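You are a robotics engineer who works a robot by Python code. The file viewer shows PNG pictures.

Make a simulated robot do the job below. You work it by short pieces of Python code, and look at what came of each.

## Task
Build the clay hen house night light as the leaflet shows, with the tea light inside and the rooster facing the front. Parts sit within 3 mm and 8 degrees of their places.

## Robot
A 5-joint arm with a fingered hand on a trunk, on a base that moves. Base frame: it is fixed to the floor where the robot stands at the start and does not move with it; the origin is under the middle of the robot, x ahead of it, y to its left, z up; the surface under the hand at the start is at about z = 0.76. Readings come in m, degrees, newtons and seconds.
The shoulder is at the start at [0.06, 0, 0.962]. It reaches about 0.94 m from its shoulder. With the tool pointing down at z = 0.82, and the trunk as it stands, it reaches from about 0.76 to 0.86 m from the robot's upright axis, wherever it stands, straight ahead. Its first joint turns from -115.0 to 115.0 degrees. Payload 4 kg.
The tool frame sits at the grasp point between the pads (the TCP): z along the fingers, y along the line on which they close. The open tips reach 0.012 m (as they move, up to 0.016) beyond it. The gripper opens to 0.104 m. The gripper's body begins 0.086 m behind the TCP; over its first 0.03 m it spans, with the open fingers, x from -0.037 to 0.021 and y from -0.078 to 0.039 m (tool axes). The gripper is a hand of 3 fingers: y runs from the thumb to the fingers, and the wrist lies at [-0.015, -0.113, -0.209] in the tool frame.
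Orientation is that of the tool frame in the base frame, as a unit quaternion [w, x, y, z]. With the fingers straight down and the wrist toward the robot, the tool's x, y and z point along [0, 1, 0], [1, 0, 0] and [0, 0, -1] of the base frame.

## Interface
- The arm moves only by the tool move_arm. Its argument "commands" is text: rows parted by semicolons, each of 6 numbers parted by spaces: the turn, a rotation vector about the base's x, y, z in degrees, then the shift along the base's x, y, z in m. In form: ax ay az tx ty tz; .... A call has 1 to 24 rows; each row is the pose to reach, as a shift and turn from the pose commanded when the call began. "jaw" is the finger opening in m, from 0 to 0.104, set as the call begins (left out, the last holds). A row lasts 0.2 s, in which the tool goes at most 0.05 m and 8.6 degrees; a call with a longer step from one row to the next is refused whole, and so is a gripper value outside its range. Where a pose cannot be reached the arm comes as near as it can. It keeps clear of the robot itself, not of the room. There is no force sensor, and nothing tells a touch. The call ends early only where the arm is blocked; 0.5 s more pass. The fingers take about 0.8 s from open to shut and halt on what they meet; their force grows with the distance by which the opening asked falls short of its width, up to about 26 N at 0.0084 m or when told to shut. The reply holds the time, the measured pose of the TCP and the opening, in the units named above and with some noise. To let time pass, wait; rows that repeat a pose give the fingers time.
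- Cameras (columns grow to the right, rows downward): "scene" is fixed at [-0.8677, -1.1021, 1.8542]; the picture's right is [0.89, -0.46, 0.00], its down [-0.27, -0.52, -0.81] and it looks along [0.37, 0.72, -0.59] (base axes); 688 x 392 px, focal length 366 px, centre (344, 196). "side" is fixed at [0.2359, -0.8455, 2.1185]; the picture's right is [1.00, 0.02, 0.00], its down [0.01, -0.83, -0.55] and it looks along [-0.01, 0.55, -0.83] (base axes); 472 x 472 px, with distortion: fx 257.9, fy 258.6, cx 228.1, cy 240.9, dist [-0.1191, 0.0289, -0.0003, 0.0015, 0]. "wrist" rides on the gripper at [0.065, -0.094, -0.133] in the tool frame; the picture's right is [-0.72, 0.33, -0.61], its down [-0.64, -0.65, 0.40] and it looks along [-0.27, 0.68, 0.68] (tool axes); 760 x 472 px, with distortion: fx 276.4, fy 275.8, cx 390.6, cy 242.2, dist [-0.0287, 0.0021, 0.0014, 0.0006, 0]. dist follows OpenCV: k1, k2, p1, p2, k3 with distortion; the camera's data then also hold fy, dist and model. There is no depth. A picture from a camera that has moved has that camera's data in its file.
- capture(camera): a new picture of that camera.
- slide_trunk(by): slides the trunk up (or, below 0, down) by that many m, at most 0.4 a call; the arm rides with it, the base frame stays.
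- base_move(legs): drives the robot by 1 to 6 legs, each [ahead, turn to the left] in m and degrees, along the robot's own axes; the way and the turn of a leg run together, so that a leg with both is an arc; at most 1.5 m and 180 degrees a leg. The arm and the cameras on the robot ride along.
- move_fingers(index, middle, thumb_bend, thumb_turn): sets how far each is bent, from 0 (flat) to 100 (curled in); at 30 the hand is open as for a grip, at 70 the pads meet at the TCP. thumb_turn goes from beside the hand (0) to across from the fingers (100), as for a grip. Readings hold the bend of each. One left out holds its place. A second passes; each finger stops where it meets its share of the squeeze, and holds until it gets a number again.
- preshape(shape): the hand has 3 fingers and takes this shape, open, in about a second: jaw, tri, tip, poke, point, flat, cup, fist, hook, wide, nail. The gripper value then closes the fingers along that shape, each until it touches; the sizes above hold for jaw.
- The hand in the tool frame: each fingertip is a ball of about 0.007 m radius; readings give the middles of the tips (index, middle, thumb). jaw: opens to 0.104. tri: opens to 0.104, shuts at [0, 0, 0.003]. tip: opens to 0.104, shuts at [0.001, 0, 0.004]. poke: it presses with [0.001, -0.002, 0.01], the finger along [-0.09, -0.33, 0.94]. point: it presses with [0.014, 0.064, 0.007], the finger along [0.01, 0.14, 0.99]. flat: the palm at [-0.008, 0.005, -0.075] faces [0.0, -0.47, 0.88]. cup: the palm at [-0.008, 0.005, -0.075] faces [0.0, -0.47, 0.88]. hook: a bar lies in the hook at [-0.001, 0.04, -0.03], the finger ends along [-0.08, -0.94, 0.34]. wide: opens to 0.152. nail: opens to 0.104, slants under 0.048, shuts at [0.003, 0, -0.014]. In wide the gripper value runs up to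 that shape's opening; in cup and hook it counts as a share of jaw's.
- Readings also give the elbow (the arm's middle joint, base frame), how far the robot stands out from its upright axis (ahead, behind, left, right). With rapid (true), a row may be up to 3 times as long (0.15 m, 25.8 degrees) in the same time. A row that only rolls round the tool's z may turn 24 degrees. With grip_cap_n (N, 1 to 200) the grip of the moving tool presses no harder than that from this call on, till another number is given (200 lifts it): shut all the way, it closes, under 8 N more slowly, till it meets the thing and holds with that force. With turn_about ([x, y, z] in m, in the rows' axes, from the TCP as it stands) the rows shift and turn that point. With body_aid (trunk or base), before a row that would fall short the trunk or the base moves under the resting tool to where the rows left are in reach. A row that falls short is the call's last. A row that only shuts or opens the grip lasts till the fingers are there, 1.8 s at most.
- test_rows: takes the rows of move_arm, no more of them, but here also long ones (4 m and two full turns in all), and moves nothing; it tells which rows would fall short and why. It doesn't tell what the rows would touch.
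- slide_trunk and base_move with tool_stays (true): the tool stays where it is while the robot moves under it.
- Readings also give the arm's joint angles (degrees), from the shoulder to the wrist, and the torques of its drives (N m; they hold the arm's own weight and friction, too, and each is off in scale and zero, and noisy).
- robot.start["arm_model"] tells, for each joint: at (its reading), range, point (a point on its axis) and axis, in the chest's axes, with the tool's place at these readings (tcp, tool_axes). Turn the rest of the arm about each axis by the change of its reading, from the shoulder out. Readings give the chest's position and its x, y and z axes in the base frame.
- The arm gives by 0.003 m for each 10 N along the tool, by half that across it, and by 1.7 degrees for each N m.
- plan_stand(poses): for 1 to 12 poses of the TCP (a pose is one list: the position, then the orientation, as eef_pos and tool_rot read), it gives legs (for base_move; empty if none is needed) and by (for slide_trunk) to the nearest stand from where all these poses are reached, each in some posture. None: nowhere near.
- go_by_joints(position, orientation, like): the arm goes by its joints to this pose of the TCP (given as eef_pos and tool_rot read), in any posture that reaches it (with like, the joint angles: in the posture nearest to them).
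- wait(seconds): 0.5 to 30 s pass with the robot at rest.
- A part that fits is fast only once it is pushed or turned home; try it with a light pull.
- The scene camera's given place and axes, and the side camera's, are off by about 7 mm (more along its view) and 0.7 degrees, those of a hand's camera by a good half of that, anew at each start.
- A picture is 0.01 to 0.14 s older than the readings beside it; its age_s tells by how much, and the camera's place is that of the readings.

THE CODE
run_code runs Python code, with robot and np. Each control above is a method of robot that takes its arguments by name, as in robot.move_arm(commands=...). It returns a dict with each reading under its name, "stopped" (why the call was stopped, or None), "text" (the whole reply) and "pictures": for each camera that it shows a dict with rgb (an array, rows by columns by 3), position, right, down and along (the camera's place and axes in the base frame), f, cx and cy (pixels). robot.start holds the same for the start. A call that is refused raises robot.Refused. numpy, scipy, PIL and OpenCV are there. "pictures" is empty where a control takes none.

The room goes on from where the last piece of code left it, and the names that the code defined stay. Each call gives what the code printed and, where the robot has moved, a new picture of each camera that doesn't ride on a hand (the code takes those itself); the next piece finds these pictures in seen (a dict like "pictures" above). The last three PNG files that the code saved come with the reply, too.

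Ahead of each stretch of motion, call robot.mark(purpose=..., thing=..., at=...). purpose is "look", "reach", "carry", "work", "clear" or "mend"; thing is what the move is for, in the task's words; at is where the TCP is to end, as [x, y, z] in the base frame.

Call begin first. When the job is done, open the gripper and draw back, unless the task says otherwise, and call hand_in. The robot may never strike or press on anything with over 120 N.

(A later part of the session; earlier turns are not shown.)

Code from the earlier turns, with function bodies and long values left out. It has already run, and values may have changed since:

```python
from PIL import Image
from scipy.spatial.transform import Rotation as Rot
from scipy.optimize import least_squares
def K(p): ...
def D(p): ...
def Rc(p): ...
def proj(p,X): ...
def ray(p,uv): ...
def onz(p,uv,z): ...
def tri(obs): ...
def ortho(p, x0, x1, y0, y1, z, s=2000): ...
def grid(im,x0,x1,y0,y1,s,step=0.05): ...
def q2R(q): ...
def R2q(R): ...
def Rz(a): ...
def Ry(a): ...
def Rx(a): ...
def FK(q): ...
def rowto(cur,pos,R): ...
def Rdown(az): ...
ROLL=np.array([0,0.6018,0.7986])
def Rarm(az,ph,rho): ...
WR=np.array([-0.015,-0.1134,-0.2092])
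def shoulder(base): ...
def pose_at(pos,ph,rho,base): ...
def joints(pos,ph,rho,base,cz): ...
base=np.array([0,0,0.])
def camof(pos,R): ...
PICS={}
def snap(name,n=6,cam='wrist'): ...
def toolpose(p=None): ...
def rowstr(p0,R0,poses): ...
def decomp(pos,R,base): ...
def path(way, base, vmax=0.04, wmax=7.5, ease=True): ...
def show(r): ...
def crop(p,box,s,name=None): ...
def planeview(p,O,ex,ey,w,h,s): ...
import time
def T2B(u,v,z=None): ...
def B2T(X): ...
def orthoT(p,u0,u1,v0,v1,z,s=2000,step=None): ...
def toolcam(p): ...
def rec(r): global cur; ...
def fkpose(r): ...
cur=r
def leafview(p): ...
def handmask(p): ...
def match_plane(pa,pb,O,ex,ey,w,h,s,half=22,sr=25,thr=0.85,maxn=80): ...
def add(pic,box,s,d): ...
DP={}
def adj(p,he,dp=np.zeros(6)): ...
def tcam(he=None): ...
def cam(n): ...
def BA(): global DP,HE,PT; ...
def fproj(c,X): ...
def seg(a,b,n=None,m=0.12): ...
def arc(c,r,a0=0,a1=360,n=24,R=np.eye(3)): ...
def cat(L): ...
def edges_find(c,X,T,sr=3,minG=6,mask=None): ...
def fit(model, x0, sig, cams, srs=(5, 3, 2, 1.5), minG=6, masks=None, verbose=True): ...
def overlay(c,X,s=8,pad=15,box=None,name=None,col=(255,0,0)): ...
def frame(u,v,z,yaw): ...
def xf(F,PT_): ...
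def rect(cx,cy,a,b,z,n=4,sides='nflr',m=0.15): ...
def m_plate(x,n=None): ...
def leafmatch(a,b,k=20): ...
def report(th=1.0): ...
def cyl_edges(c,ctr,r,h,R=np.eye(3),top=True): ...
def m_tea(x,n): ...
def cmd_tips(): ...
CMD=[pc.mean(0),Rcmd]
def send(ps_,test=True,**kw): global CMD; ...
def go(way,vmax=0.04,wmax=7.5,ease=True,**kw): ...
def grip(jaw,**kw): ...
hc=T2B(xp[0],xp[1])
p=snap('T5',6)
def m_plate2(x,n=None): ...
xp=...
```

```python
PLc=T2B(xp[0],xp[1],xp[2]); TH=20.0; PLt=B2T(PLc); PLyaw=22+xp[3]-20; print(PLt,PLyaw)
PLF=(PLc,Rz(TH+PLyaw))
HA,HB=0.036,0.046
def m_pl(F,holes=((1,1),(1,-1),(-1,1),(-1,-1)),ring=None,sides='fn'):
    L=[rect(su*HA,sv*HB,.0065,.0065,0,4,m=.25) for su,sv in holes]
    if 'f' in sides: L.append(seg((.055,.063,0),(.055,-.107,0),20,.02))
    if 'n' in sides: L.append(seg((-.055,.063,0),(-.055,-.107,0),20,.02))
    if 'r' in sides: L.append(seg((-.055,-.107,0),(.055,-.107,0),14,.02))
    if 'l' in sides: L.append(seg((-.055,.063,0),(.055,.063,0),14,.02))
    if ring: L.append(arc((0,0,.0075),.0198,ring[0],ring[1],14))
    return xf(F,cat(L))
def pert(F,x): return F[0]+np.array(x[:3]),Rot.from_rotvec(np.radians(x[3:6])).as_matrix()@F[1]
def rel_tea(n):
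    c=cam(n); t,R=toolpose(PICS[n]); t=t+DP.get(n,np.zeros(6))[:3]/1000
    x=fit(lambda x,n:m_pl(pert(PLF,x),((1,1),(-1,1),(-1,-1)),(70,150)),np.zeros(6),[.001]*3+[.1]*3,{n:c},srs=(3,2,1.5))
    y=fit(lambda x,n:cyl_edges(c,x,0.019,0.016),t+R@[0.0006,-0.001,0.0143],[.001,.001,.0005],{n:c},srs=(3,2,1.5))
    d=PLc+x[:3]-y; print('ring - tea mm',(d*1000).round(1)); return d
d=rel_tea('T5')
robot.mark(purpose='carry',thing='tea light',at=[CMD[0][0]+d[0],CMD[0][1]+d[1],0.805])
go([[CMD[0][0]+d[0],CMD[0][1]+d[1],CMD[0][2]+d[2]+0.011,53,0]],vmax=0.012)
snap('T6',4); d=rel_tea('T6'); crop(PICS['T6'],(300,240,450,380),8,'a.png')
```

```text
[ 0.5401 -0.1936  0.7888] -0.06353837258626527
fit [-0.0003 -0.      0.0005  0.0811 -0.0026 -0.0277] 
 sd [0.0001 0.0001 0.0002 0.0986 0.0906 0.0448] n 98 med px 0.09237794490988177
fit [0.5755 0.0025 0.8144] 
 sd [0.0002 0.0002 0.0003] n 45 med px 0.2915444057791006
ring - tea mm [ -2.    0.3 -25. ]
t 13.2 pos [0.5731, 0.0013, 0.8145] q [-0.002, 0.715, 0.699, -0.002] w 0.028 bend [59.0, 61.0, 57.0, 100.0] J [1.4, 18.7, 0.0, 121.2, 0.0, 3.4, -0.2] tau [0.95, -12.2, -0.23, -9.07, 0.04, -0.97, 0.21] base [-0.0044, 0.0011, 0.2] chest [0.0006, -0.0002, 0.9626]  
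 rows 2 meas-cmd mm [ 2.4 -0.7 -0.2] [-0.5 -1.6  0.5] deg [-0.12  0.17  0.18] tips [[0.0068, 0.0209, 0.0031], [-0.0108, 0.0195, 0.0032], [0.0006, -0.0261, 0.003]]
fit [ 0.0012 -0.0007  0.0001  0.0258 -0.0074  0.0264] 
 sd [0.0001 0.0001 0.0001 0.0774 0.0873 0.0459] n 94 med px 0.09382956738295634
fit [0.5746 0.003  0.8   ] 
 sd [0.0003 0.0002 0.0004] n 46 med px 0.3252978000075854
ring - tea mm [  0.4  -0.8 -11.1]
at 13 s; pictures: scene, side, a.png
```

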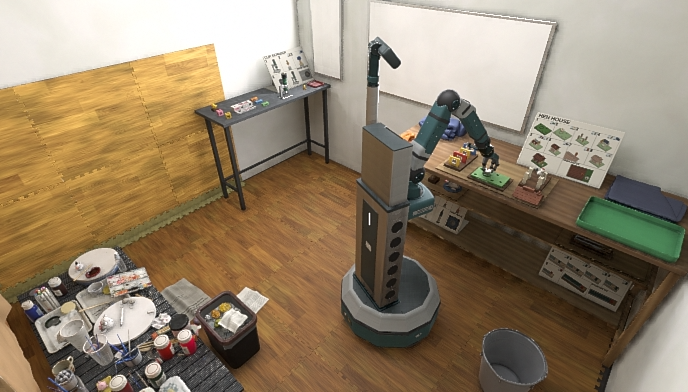

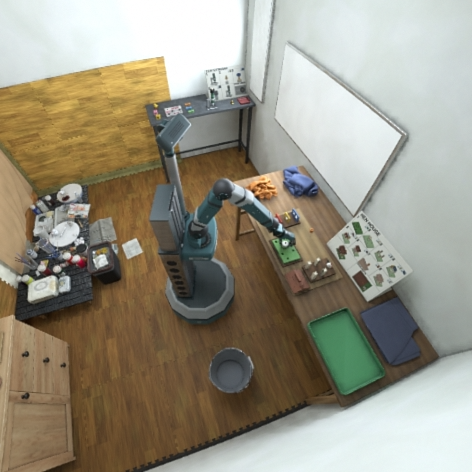

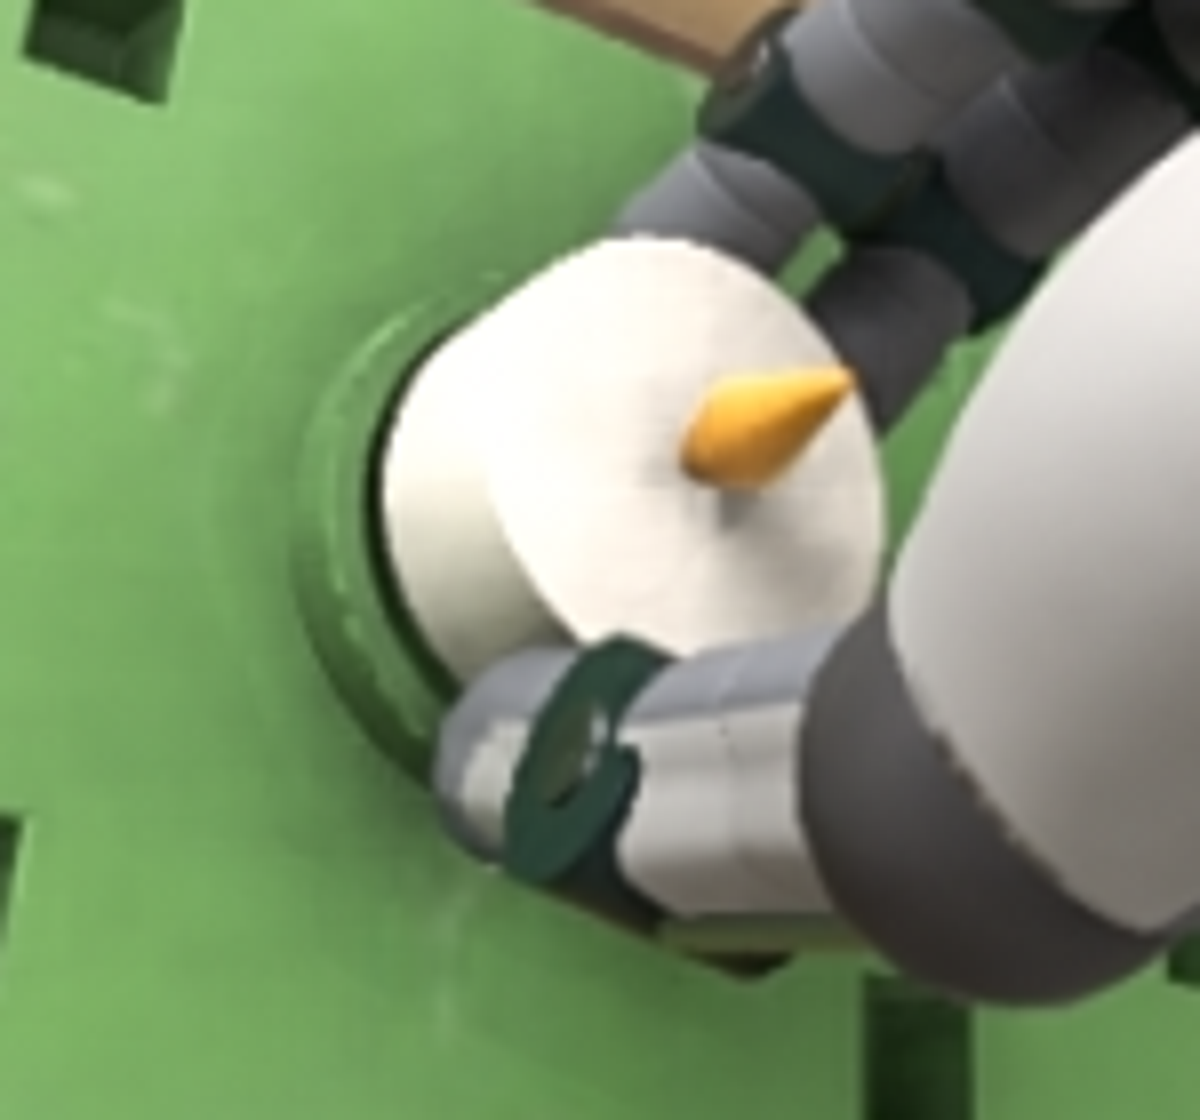

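```python
def shift(*ds,**kw): send([(CMD[0]+np.array(d),CMD[1]) for d in ds],**kw)
shift([0.0003,-0.0006,-0.003],[0.0003,-0.0006,-0.007],[0.0003,-0.0006,-0.0098])
snap('T7',4); d=rel_tea('T7'); crop(PICS['T7'],(300,240,450,380),8,'a.png')
```

```text
t 14.1 pos [0.5744, 0.001, 0.8067] q [0.004, 0.714, 0.7, 0.002] w 0.0288 bend [59.0, 62.0, 57.0, 100.0] J [1.4, 19.7, 0.0, 121.6, 0.0, 1.3, -0.3] tau [1.08, -7.2, -0.37, -2.46, 0.03, 1.08, 0.06] base [-0.0044, 0.0011, 0.2] chest [0.0004, -0.0011, 0.9621]  
 rows 3 meas-cmd mm [3.  0.1 2.2] [ 0.5 -1.3  2.5] deg [-0.27 -0.58  0.28] tips [[0.0068, 0.0209, 0.0031], [-0.0116, 0.0181, 0.0028], [0.0006, -0.0261, 0.003]]
fit [ 0.0013 -0.0006 -0.0008  0.0467  0.0096  0.0261] 
 sd [0.0001 0.0001 0.0002 0.0882 0.089  0.0451] n 93 med px 0.19619328068145353
fit [0.5774 0.0016 0.7909] 
 sd [0.0005 0.0004 0.0006] n 41 med px 0.5316453604661134
ring - tea mm [-2.3  0.7 -2.9]
at 14 s; pictures: scene, side, a.png
```

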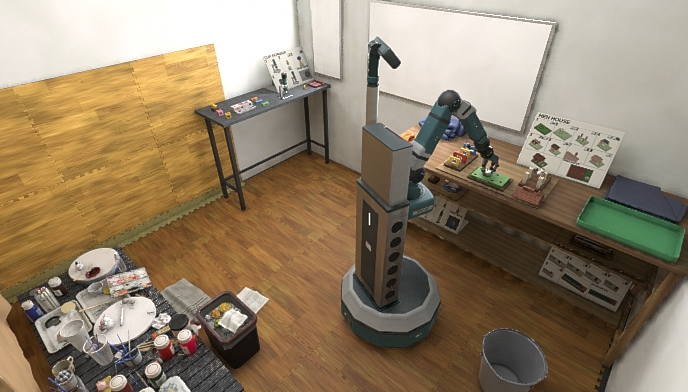

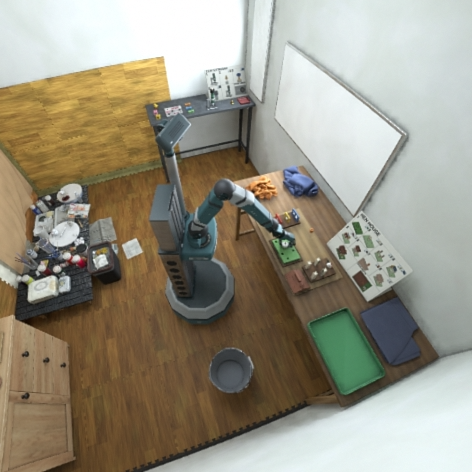

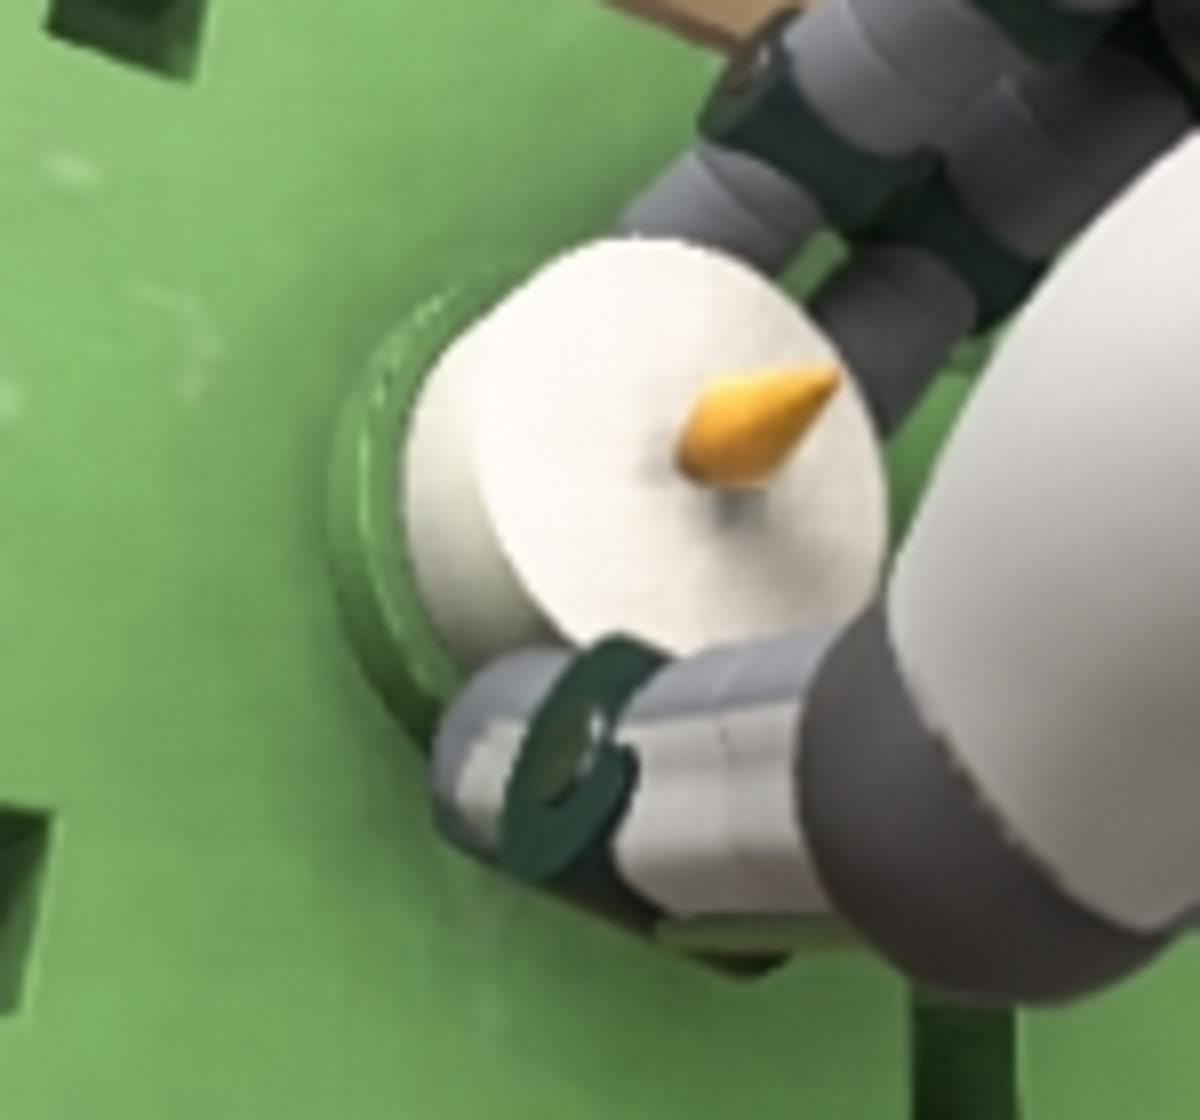

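```python
robot.mark(purpose='clear',thing='tea light',at=list(CMD[0]+[0,0,0.07]))
shift([0,0,0.002],[0,0,0.003],[0,0,0.012],[0,0,0.035],[0,0,0.06],[0,0,0.07],jaw=0.055)
p=snap('T8',4); c=cam('T8')
x=fit(lambda x,n:m_pl(pert(PLF,x),((1,1),(-1,1),(-1,-1)),(70,150)),np.zeros(6),[.001]*3+[.1]*3,{'T8':c},srs=(3,2,1.5))
y=fit(lambda y,n:arc(y,0.019,0,360,40),PLc+[0,0,0.016],[.002]*3,{'T8':c}); print('tea top rel plate mm',(y-PLc-x[:3])*1000)
overlay(c,arc(y,0.019,0,360,40)[0],name='a.png',pad=60)
ims=[crop(PICS[n],(325,190,505,420),4) for n in('W0','T4')]
im=Image.new('RGB',(1440,920)); im.paste(ims[0],(0,0)); im.paste(ims[1],(720,0)); im.save('b.png')
```

```text
t 15.6 pos [0.5735, 0.002, 0.8742] q [0.0, 0.715, 0.699, -0.001] w 0.0556 bend [48.0, 49.0, 48.0, 100.0] J [1.4, 11.9, 0.0, 118.8, 0.0, 12.3, -0.2] tau [0.37, -10.58, -0.76, -9.61, -0.08, -0.8, 0.2] base [-0.0044, 0.0011, 0.2] chest [0.0022, 0.0008, 0.9615]  
 rows 6 meas-cmd mm [ 0.6  0.  -0.7] [-0.4 -0.3  0. ] deg [-0.25 -0.12  0.3 ] tips [[0.0053, 0.0355, 0.0041], [-0.0107, 0.035, 0.0035], [0.0003, -0.0357, 0.0032]]
fit [ 0.0001 -0.0006  0.      0.0434  0.0435  0.1359] 
 sd [0.0001 0.0001 0.0002 0.0947 0.1013 0.0492] n 102 med px 0.10408604093539445
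fit [0.5732 0.0026 0.8071] 
 sd [0.0003 0.0002 0.0006] n 36 med px 0.04076029604513383
tea top rel plate mm [-0.6725  0.3613 18.2178]
a.png (253, 237, 416, 405) 6
at 16 s; pictures: scene, side, a.png, b.png
```

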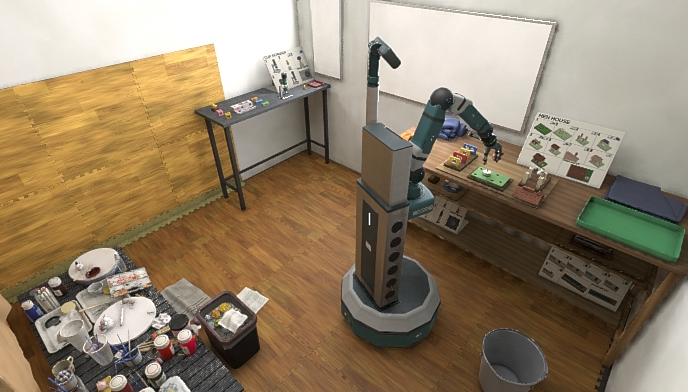

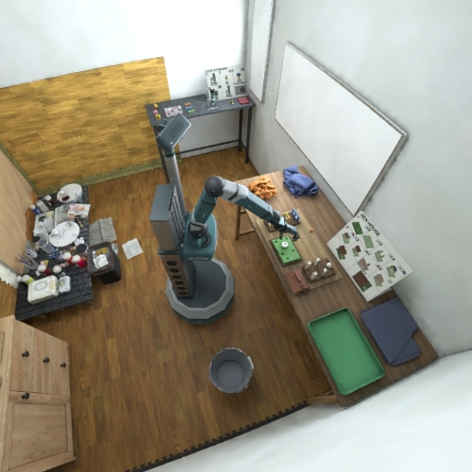

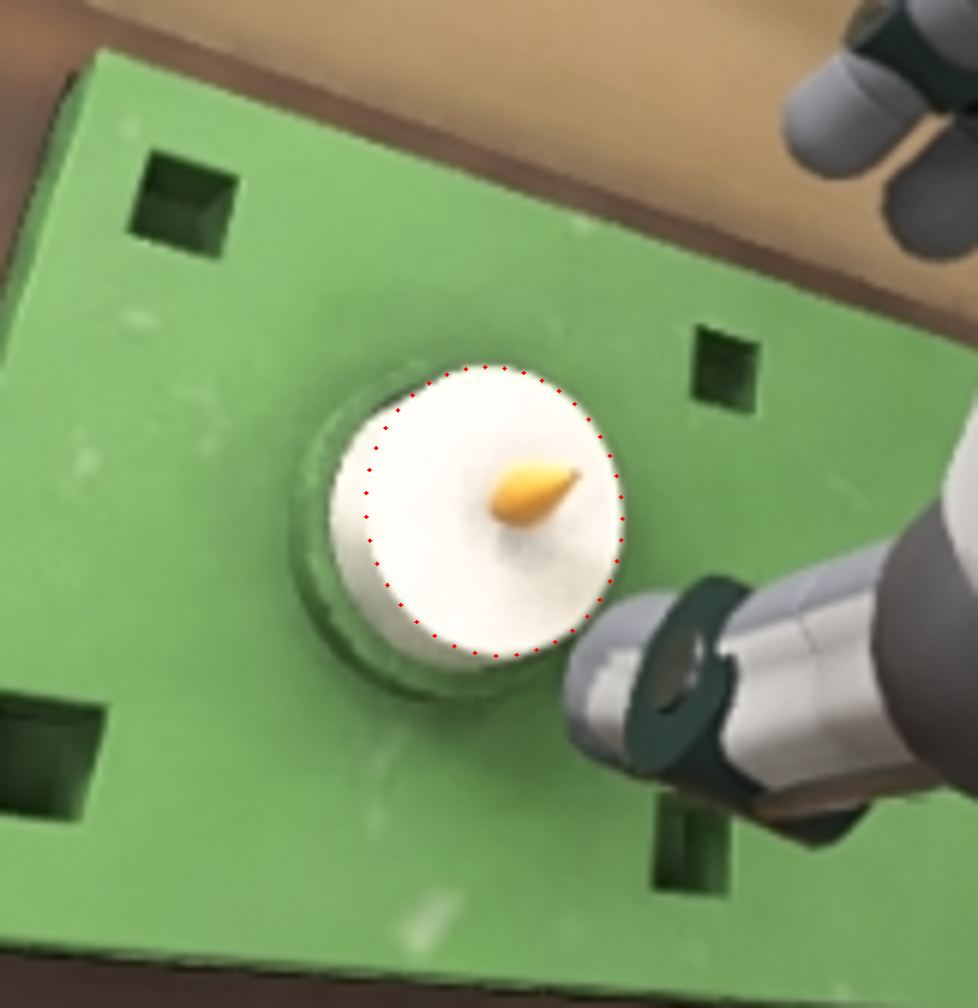

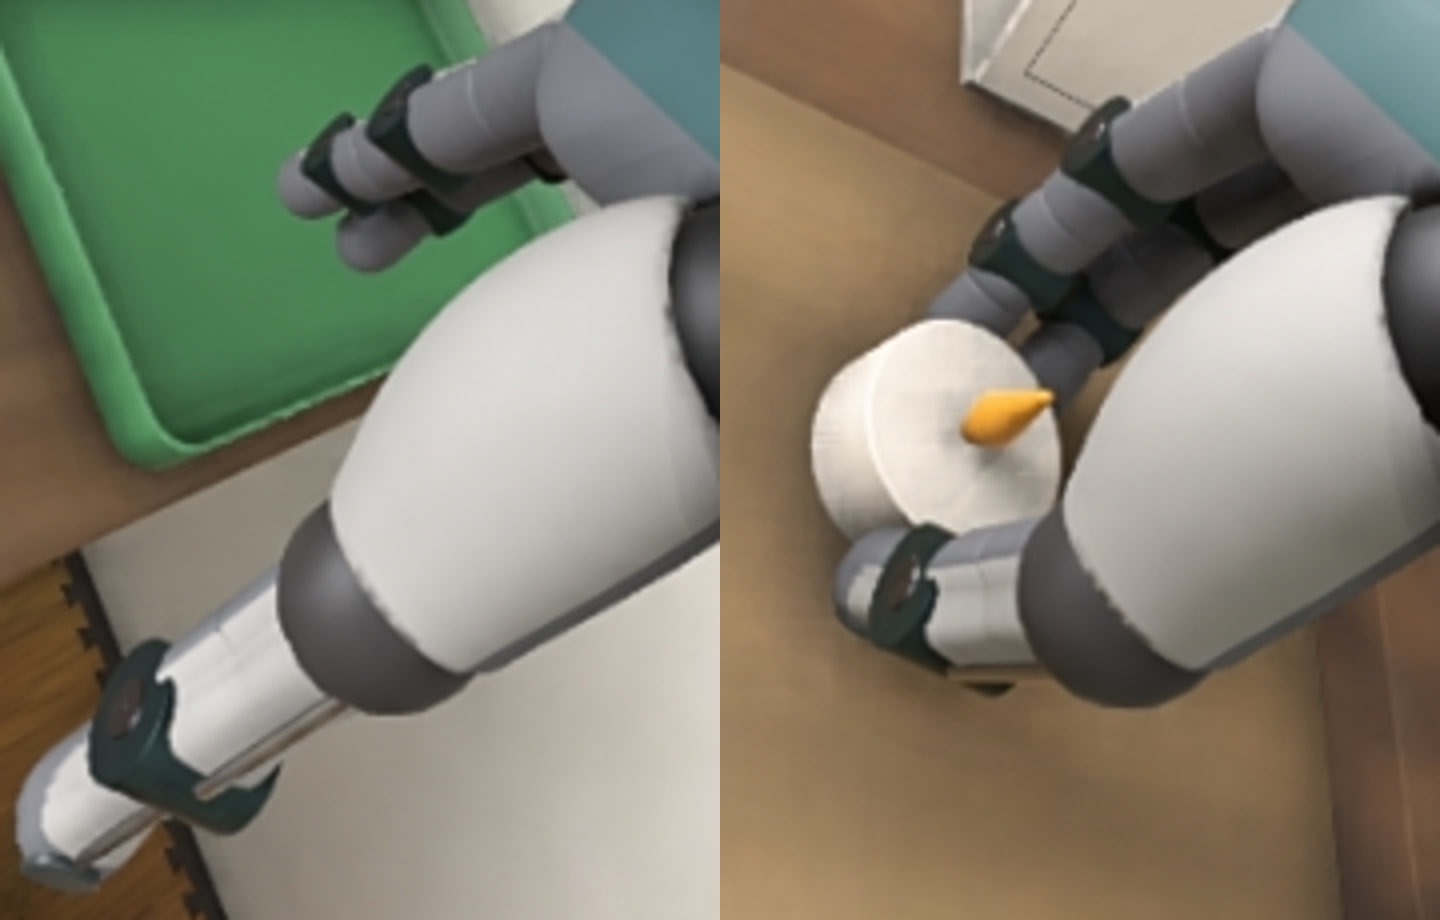

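```python
def onx(uv,x):
    c=tcam(); d=ray(c,uv)[0]; return c['position']+d*(x-c['position'][0])/d[0]
P_=lambda x,y:(325+x/4-.5,190+y/4-.5)
for x in (0.008,0.010,0.012):
    print(x,'thumb IP open',onx(P_(122,705),x),'IP56',onx(P_(180,575),x))
for x in (-0.002,0.0,0.002): print('MCP ball',x,onx(P_(378,603),x),onx(P_(395,600),x))
for x in (0.014,0.016,0.018):
    print(x,'index DIP open',onx(P_(320,150),x),'PIP',onx(P_(393,108),x+.002),' | 59:',onx(P_(277,237),x),onx(P_(373,137),x+.002))
```

```text
0.008 thumb IP open [ 0.008  -0.0513 -0.0133] IP56 [ 0.008  -0.0339 -0.0141]
0.01 thumb IP open [ 0.01   -0.0528 -0.0174] IP56 [ 0.01   -0.036  -0.0182]
0.012 thumb IP open [ 0.012  -0.0543 -0.0216] IP56 [ 0.012  -0.0381 -0.0223]
MCP ball -0.002 [-0.002  -0.0373 -0.0426] [-0.002  -0.0374 -0.0454]
MCP ball 0.0 [ 0.     -0.039  -0.0453] [ 0.     -0.0391 -0.048 ]
MCP ball 0.002 [ 0.002  -0.0406 -0.048 ] [ 0.002  -0.0408 -0.0506]
0.014 index DIP open [ 0.014   0.0495 -0.0117] PIP [ 0.016   0.0408 -0.036 ]  | 59: [ 0.014   0.027  -0.0106] [ 0.016   0.0352 -0.0333]
0.016 index DIP open [ 0.016   0.0441 -0.0164] PIP [ 0.018   0.0355 -0.0398]  | 59: [ 0.016   0.0224 -0.0153] [ 0.018   0.0302 -0.0373]
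0.018 index DIP open [ 0.018   0.0387 -0.021 ] PIP [ 0.02    0.0303 -0.0437]  | 59: [ 0.018   0.0179 -0.0199] [ 0.02    0.0251 -0.0413]
at 16 s; pictures: none, as the robot has not moved
```

```python
for k in ('A','B','C','D'):
    print(k,B2T(np.array([PT[n] for n in PT if n.startswith(k+'_')])).round(4).tolist())
print('table edge',B2T(onz(cam('T5'),[(600,451),(545,460)],0.76)),B2T(onz(cam('W0'),[(2,468),(340,327),(415,283)],0.76)))
S4=snap('S4',4,'scene'); D4=snap('D4',4,'side')
crop(S4,(470,315,560,392),12,'a.png'); crop(D4,(195,335,270,410),12,'b.png'); crop(S4,(390,170,688,360),5,'c.png')
```

```text
A [[0.609, -0.3628, 0.8461], [0.6092, -0.3808, 0.8448], [0.5909, -0.3632, 0.8458], [0.5914, -0.3805, 0.8436], [0.5918, -0.3622, 0.783]]
B [[0.6086, -0.4327, 0.8473], [0.6093, -0.4505, 0.8453], [0.591, -0.4504, 0.8454], [0.5913, -0.4328, 0.845]]
C [[0.6694, -0.3806, 0.8447], [0.6516, -0.3805, 0.8456]]
D [[0.6685, -0.4327, 0.8461], [0.6694, -0.4507, 0.8451], [0.6516, -0.4506, 0.8451], [0.6517, -0.4325, 0.8448], [0.6518, -0.4322, 0.7842]]
table edge [[ 0.441  -0.6413  0.76  ]
 [ 0.4388 -0.4795  0.76  ]] [[ 0.4417 -0.2986  0.76  ]
 [ 0.4327 -0.6221  0.76  ]
 [ 0.4501 -0.8195  0.76  ]]
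at 16 s; pictures: a.png, b.png, c.png
```

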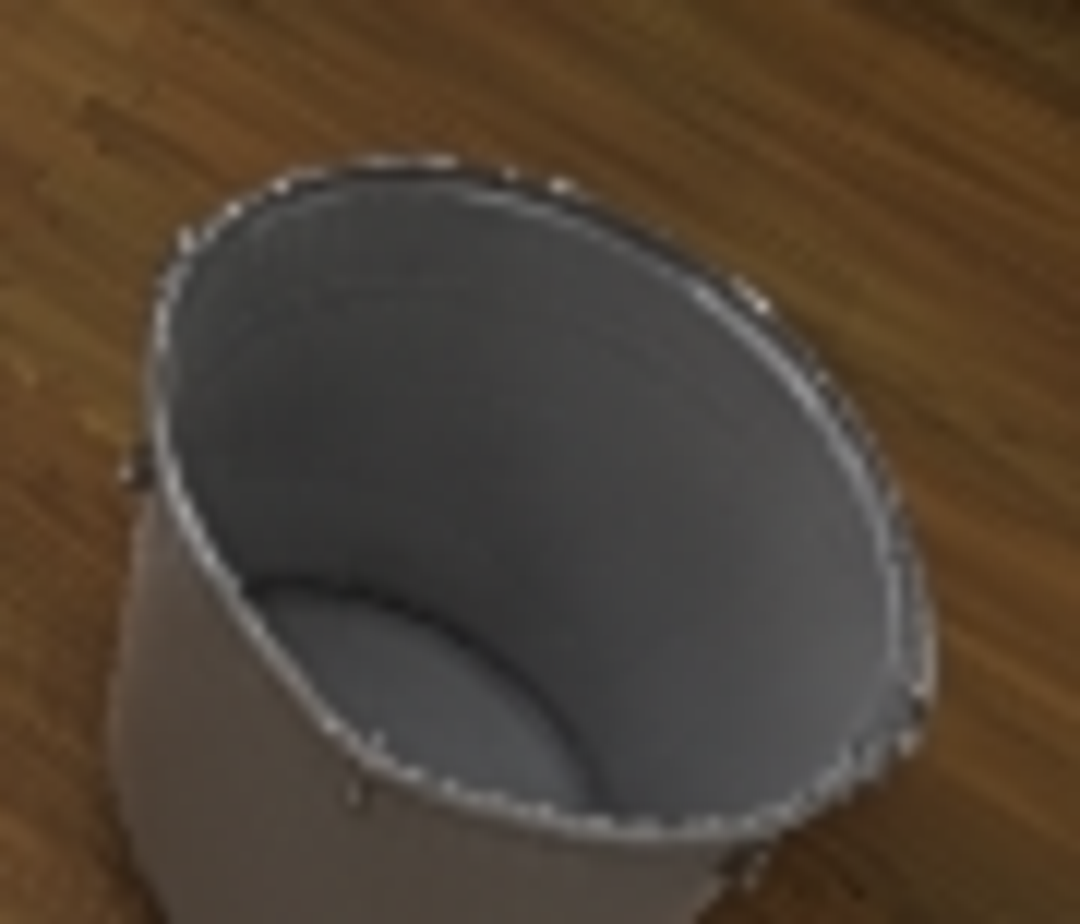

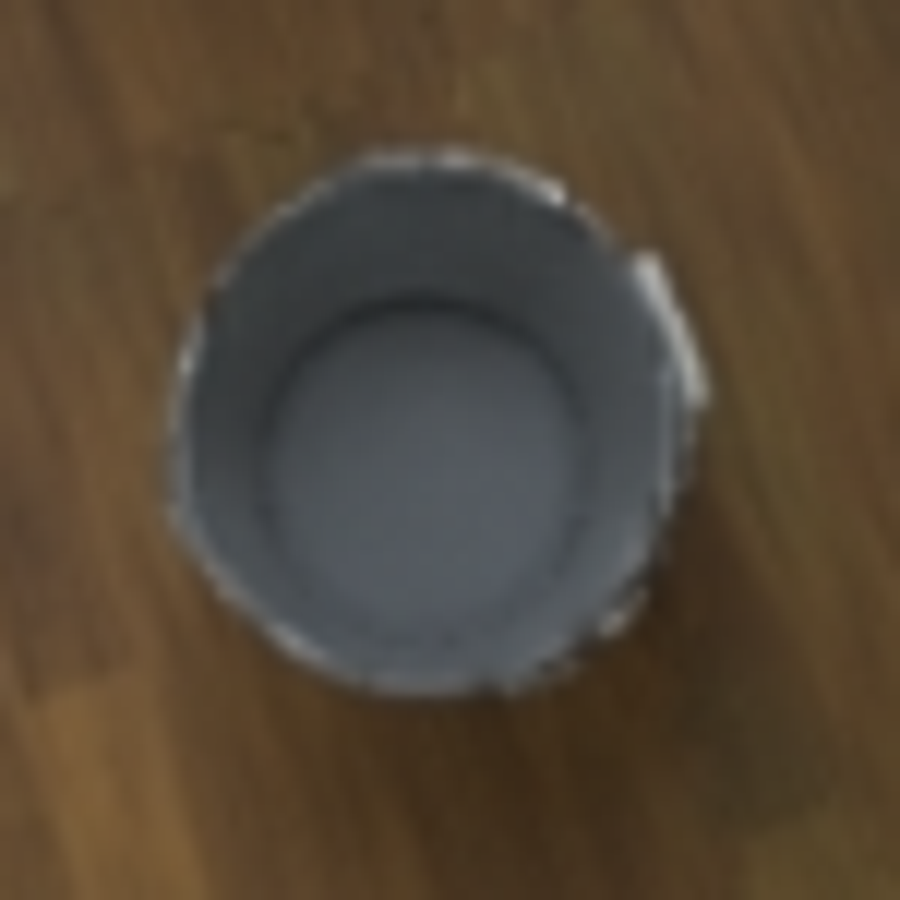

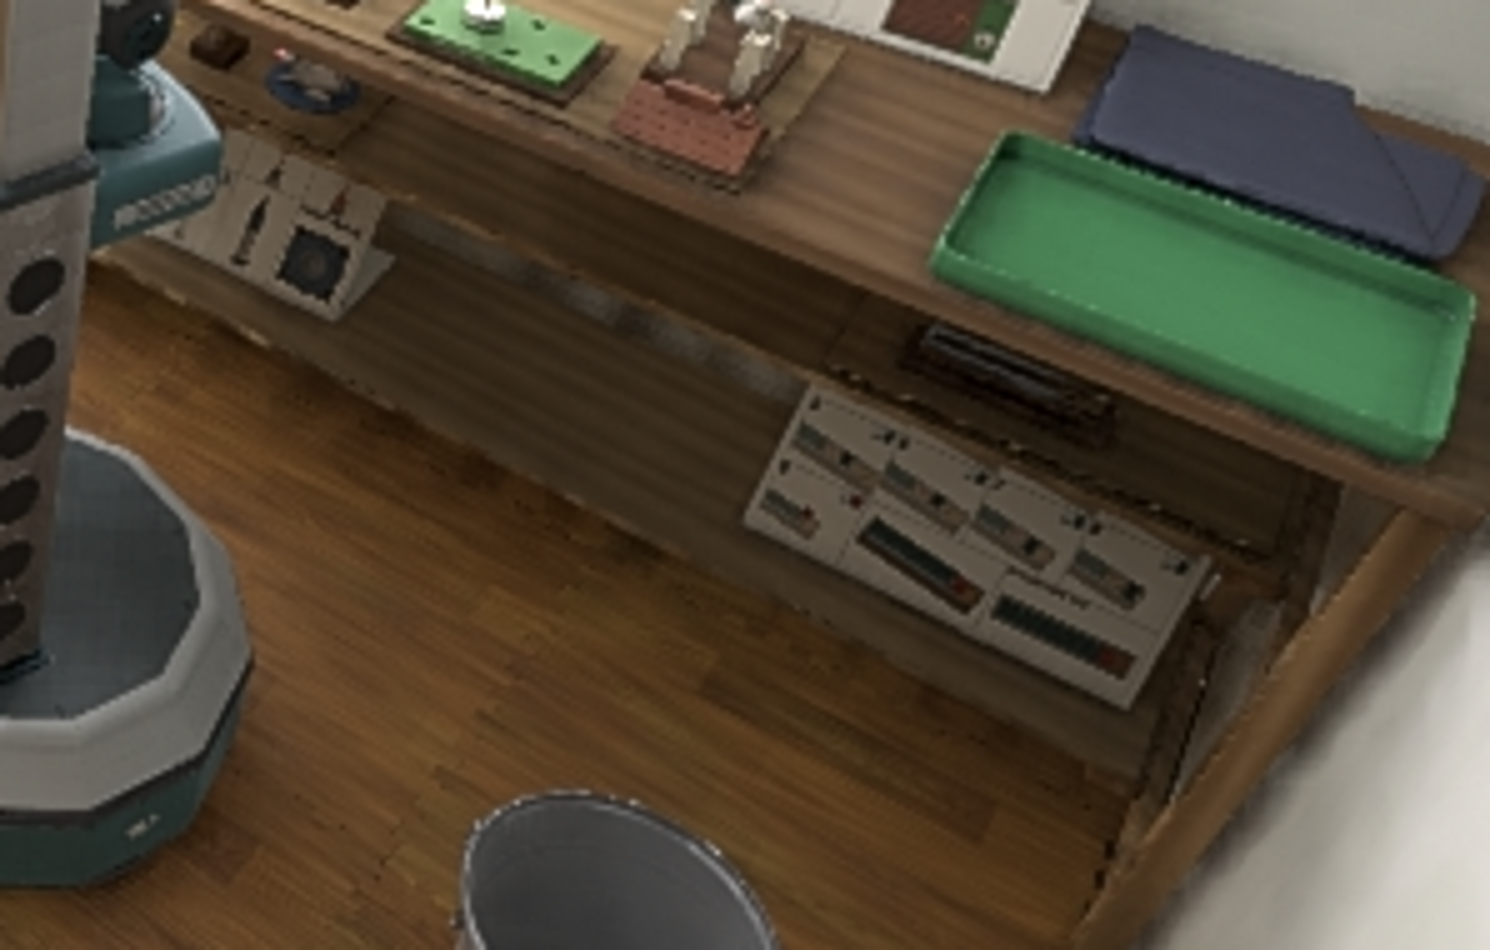

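```python
a=[(470+x/12-.5,315+y/12-.5) for x,y in [(160,380),(190,240),(400,160),(560,185),(760,300),(900,520),(930,680),(800,810),(620,832),(380,765),(230,590)]]
b=[(195+x/12-.5,335+y/12-.5) for x,y in [(178,450),(215,295),(420,155),(560,195),(680,420),(630,590),(430,692),(285,640)]]
def rb(x): return np.r_[np.linalg.norm(onz(S4,a,x[2])[:,:2]-x[:2],axis=1)-x[3],np.linalg.norm(onz(D4,b,x[2])[:,:2]-x[:2],axis=1)-x[3]]
s=least_squares(rb,[0.2,-0.6,0.25,0.14]); print(s.x,B2T(s.x[:3]),np.abs(s.fun).max())
POST={'A':(0.600,-0.3717),'B':(0.600,-0.4417),'C':(0.660,-0.3717),'D':(0.660,-0.4417)}
HOLE={'FL':(PLt[0]-HA,PLt[1]+HB),'FR':(PLt[0]-HA,PLt[1]-HB),'BL':(PLt[0]+HA,PLt[1]+HB),'BR':(PLt[0]+HA,PLt[1]-HB)}
def tbase(u,v,h): return np.r_[T2B(u,v),TH+h]
def aligned(pos,yaw,base,flip=False):
    # closing axis level and along azimuth yaw (base frame); returns ph, rho
    def f(x):
        y=pose_at(pos,x[0],x[1],base)[0][:,1]; return [y[2],y@[-np.sin(np.radians(yaw)),np.cos(np.radians(yaw)),0]]
    az=np.degrees(np.arctan2(*(np.array(pos[:2])-shoulder(base))[::-1])); d=(yaw-az+180)%360-180
    s=least_squares(f,[52,-d*1.2]); return s.x
def stand_for(pos,R,lane,h=-90):
    # base v on the lane for which pose (pos,R) lies in the arm's plane
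    w=B2T(np.array(pos)+R@WR); r=B2T(R@ROLL); su=lane+0.06*np.cos(np.radians(h))
    return w[1]-(w[0]-su)*r[1]/r[0]-0.06*np.sin(np.radians(h))
for lane in(0.05,0.08):
  B1=tbase(lane,-0.17,-90)
  for pn,hn,fl in(('D','BR',0),('A','BL',1),('B','FR',0),('C','FL',0),('B','BL',1),('A','FR',0)):
    pos=T2B(*POST[pn],0.835); ph,rho=aligned(pos,TH,B1); R,az=pose_at(pos,ph,rho,B1)
    R2=Rz(180*fl)@R; pos2=T2B(*HOLE[hn],0.84); v=stand_for(pos2,R2,lane); B2=tbase(lane,v,-90); az2,ph2,rho2=decomp(pos2,R2,B2)
    print(lane,pn,hn,'az',round(az-TH,1),'tilt',np.degrees(np.arccos(-R[2,2])).round(1),joints(pos,ph,rho,B1,.9626).round(),'v',round(v,3),joints(pos2,ph2,rho2,B2,.9626).round())
```

```text
[ 0.2478 -0.6368  0.2794  0.1385] [ 0.0151 -0.6832  0.2794] 0.007923956273600763
0.05 D BR az -19.1 tilt 15.1 [-71.  34.  93.  14. -24.] v 0.003 [-71.  21. 113.   6. -24.]
0.05 A BL az -14.7 tilt 11.4 [-75.  23. 110.   8. -19.] v 0.054 [-75.  59.  47. 113. 161.]
0.05 B FR az -20.8 tilt 16.7 [-69.  26. 107.   7. -26.] v -0.004 [-69.  11. 128.   1. -26.]
0.05 C FL az -13.4 tilt 10.4 [-77.  31.  97.  14. -17.] v 0.017 [-77.   9. 130.   3. -17.]
0.05 B BL az -20.8 tilt 16.7 [-69.  26. 107.   7. -26.] v 0.11 [-69.  68.  31. 122. 154.]
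0.05 A FR az -14.7 tilt 11.4 [-75.  23. 110.   8. -19.] v -0.063 [-75.   9. 130.   2. -19.]
0.08 D BR az -19.9 tilt 15.8 [-70.  30. 100.  10. -25.] v 0.002 [-70.  17. 119.   4. -25.]
0.08 A BL az -15.5 tilt 12.1 [-75.  19. 116.   6. -20.] v 0.052 [-75.  52.  60. 107. 160.]
0.08 B FR az -21.8 tilt 17.6 [-68.  22. 113.   5. -28.] v -0.006 [-68.   7. 133.  -1. -28.]
0.08 C FL az -14.1 tilt 10.9 [-76.  27. 104.  11. -18.] v 0.015 [-76.   5. 136.   1. -18.]
0.08 B BL az -21.8 tilt 17.6 [-68.  22. 113.   5. -28.] v 0.108 [-68.  58.  49. 113. 152.]
0.08 A FR az -15.5 tilt 12.1 [-75.  19. 116.   6. -20.] v -0.064 [-75.   5. 135.   1. -20.]
at 16 s; pictures: none, as the robot has not moved
```

```python
def tst(*poses):
    t=robot.test_rows(commands=rowstr(CMD[0],CMD[1],poses))['text']; return t.split('\nfingertips')[0][:330]
for r in (0.50,0.51,0.52,0.53,0.54,0.56):
    pos=[r,0.015,0.84]; print(r,joints(pos,53,0,base,.9626).round(),tst((pos,pose_at(pos,53,0,base)[0])))
for r in (0.55,0.58,0.6):
    pos=[r,0.0,0.84]; pp=[(pos,pose_at(pos,53+f*75,f*160,base)[0]) for f in np.linspace(0,1,12)]
    print(r,joints(pos,128,160,base,.9626).round(),tst(*pp))
```

```text
0.5 [ -0.   6. 134.   3.   0.] every row is in reach
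0.51 [ -0.   7. 133.   3.   0.] every row is in reach
0.52 [ -0.   8. 131.   4.   0.] every row is in reach
0.53 [ -0.  10. 129.   4.   0.] every row is in reach
0.54 [ -0.  11. 127.   5.   0.] every row is in reach
0.56 [ -0.  14. 123.   6.   0.] every row is in reach
0.55 [ -0.  46.  70. 102. 160.] every row is in reach
0.58 [ -0.  52.  59. 107. 160.] every row is in reach
0.6 [ -0.  57.  50. 111. 160.] every row is in reach
at 16 s; pictures: scene, side
```

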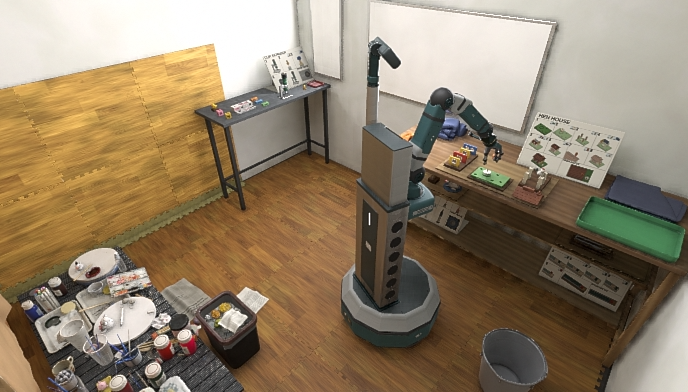

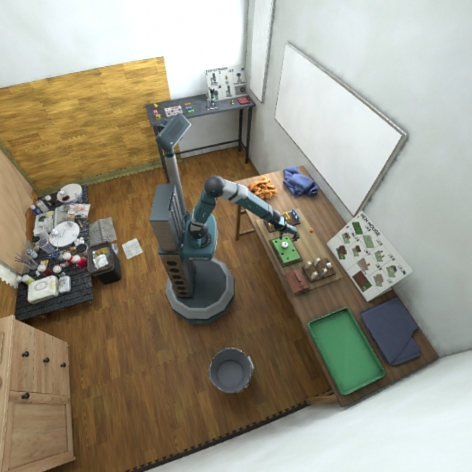

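```python
LANE=0.065
P1=T2B(0.535,-0.355,0.915)
robot.mark(purpose='reach',thing='post',at=list(T2B(*POST['D'],0.838)))
go([list(P1)+[90,0]],jaw=0.042)
p=snap('P0',6); crop(p,(0,0,760,472),2,'a.png')
```

```text
t 17.4 pos [0.6245, -0.152, 0.9149] q [-0.255, 0.76, 0.566, -0.19] w 0.043 bend [54.0, 54.0, 53.0, 100.0] J [16.6, 44.2, 0.0, 56.5, 0.0, 79.2, 0.1] tau [0.16, -18.98, -0.46, -9.75, 0.03, 0.0, 0.15] base [-0.0044, 0.0011, 0.2] chest [0.0023, 0.0007, 0.9615]  
 rows 7 meas-cmd mm [ 1.  -1.6 -1.4] [ 0.3 -1.4 -0.1] deg [-0.1  -0.1  -0.11] tips [[0.0058, 0.028, 0.0039], [-0.0105, 0.0281, 0.0037], [0.0004, -0.0287, 0.0024]]
at 17 s; pictures: scene, side, a.png
```

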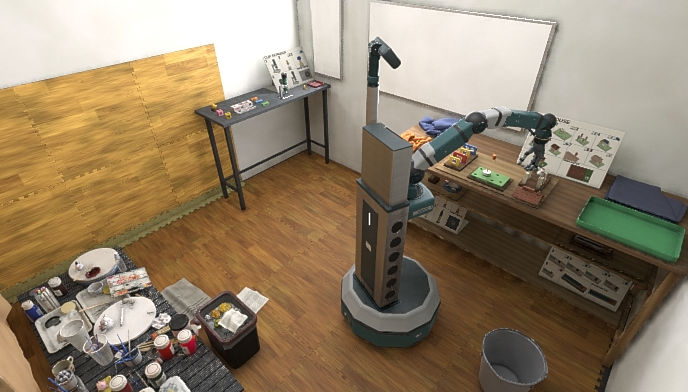

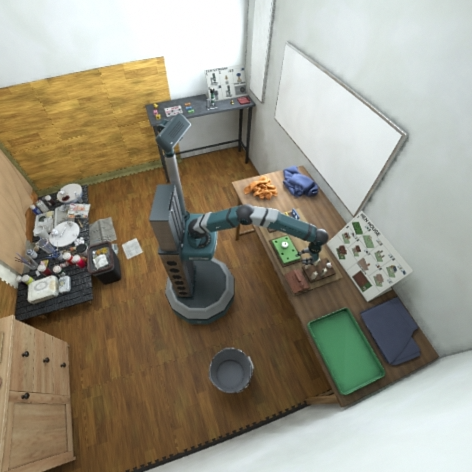

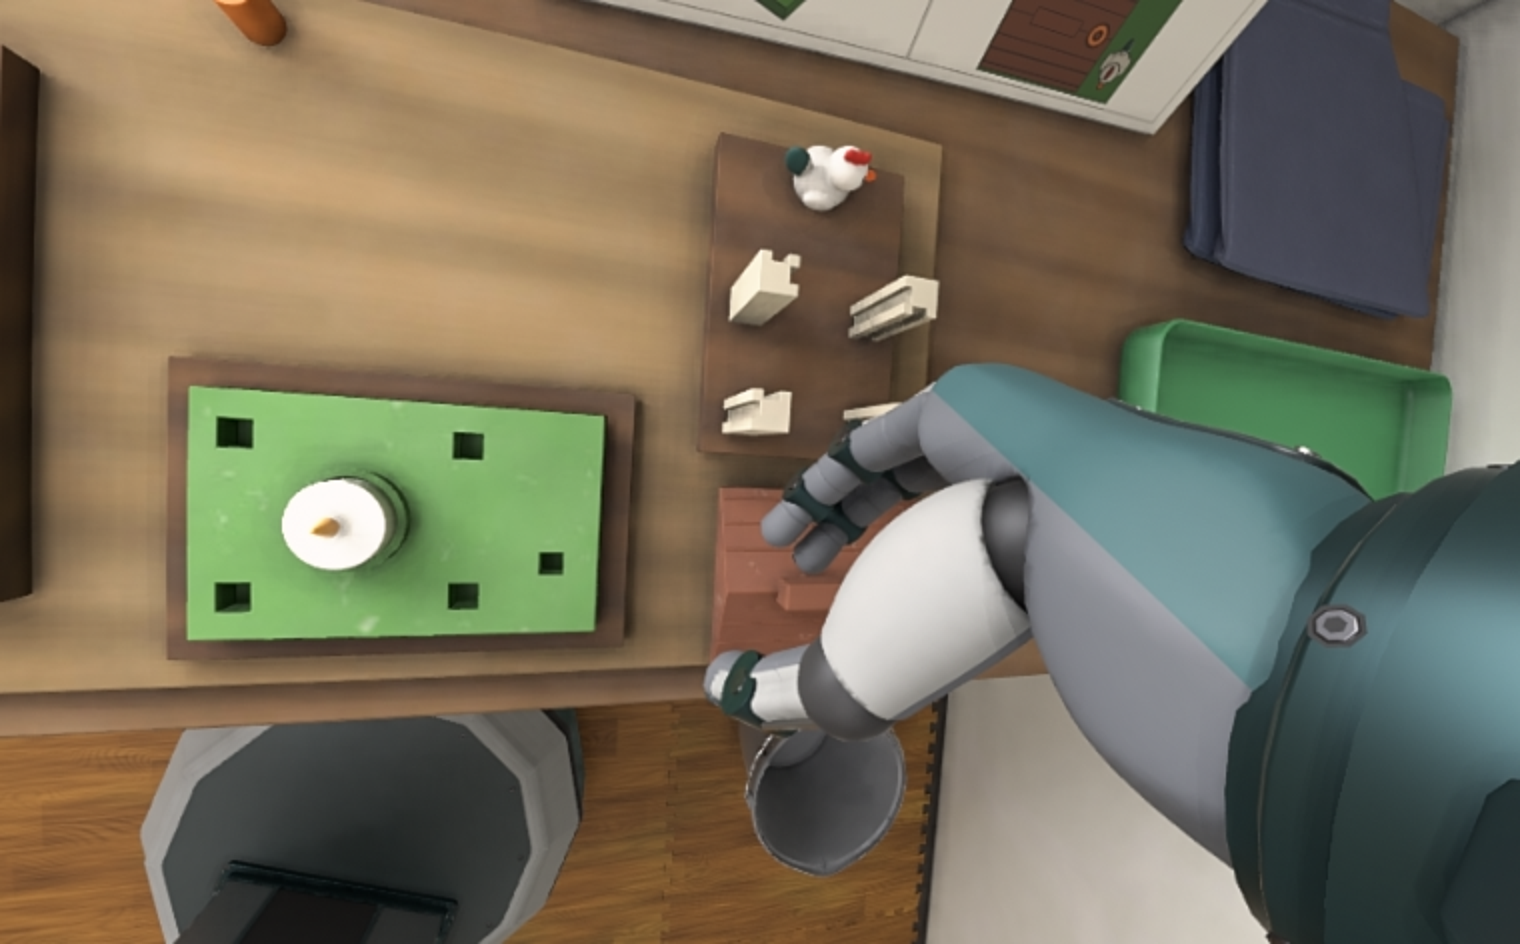

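```python
def base_from(r):
    ax=np.array(r['chest axes'][0]); return np.array([r['chest position'][0],r['chest position'][1],np.degrees(np.arctan2(ax[1],ax[0]))])
rr=0.0988
r=robot.base_move(legs=[[rr*np.radians(70),-70],[0.087,0]],tool_stays=True); rec(r); print(r['text'])
time.sleep(0.5); base=base_from(r); print(B2T(base[:2]),base[2]-TH)
p=snap('P1',6); t,R=toolpose(p); print(t-CMD[0],Rot.from_matrix(R@CMD[1].T).as_rotvec(degrees=True),decomp(t,R,base))
print(cmd_tips()-np.array(cur['fingertips'])@CMD[1].T-CMD[0])
```

```text
t 29.7 pos [0.6233, -0.1485, 0.9137] q [-0.256, 0.76, 0.567, -0.192] w 0.043 bend [54.0, 54.0, 53.0, 100.0] J [-72.0, 23.7, 0.0, 90.0, 0.0, 66.4, 19.4] tau [-0.2, -14.96, 0.19, -10.19, -0.04, -0.1, 0.17] base [0.1254, -0.1415, -69.3] chest [0.1231, -0.1431, 0.962]  
time_s: 29.7
eef_pos: [0.6233, -0.1485, 0.9137]
tool_rot: [-0.256, 0.76, 0.567, -0.192]
width: 0.043
shape: jaw
bend: [54.0, 54.0, 53.0, 100.0]
fingertips: [[0.0058, 0.028, 0.0039], [-0.0105, 0.0281, 0.0037], [0.0004, -0.0287, 0.0024]]
joint angles: [-72.0, 23.7, 0.0, 90.0, 0.0, 66.4, 19.4]
joint torques: [-0.2, -14.96, 0.19, -10.19, -0.04, -0.1, 0.17]
elbow: [0.3157, -0.1898, 1.256]
trunk travel left (down, up): [-0.475, 0.515]
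robot x, y, heading: [0.1254, -0.1415, -69.3]
stands out: [0.286, 0.286, 0.544, 0.326]
chest position: [0.1231, -0.1431, 0.962]
chest axes: [[0.356, -0.9345, -0.0003], [0.9345, 0.356, -0.0002], [0.0003, -0.0002, 1.0]]
[ 0.0667 -0.1766] -89.14554196042165
[-0.      0.0018 -0.003 ] [0.0041 0.1736 0.0896] (np.float64(2.922536879140063), np.float64(90.17270632681313), np.float64(19.25174164620494))
[[-0.0006  0.0019 -0.0014]
 [-0.0008  0.0022 -0.0015]
 [-0.0011  0.0015 -0.0016]]
at 30 s; pictures: scene, side
```

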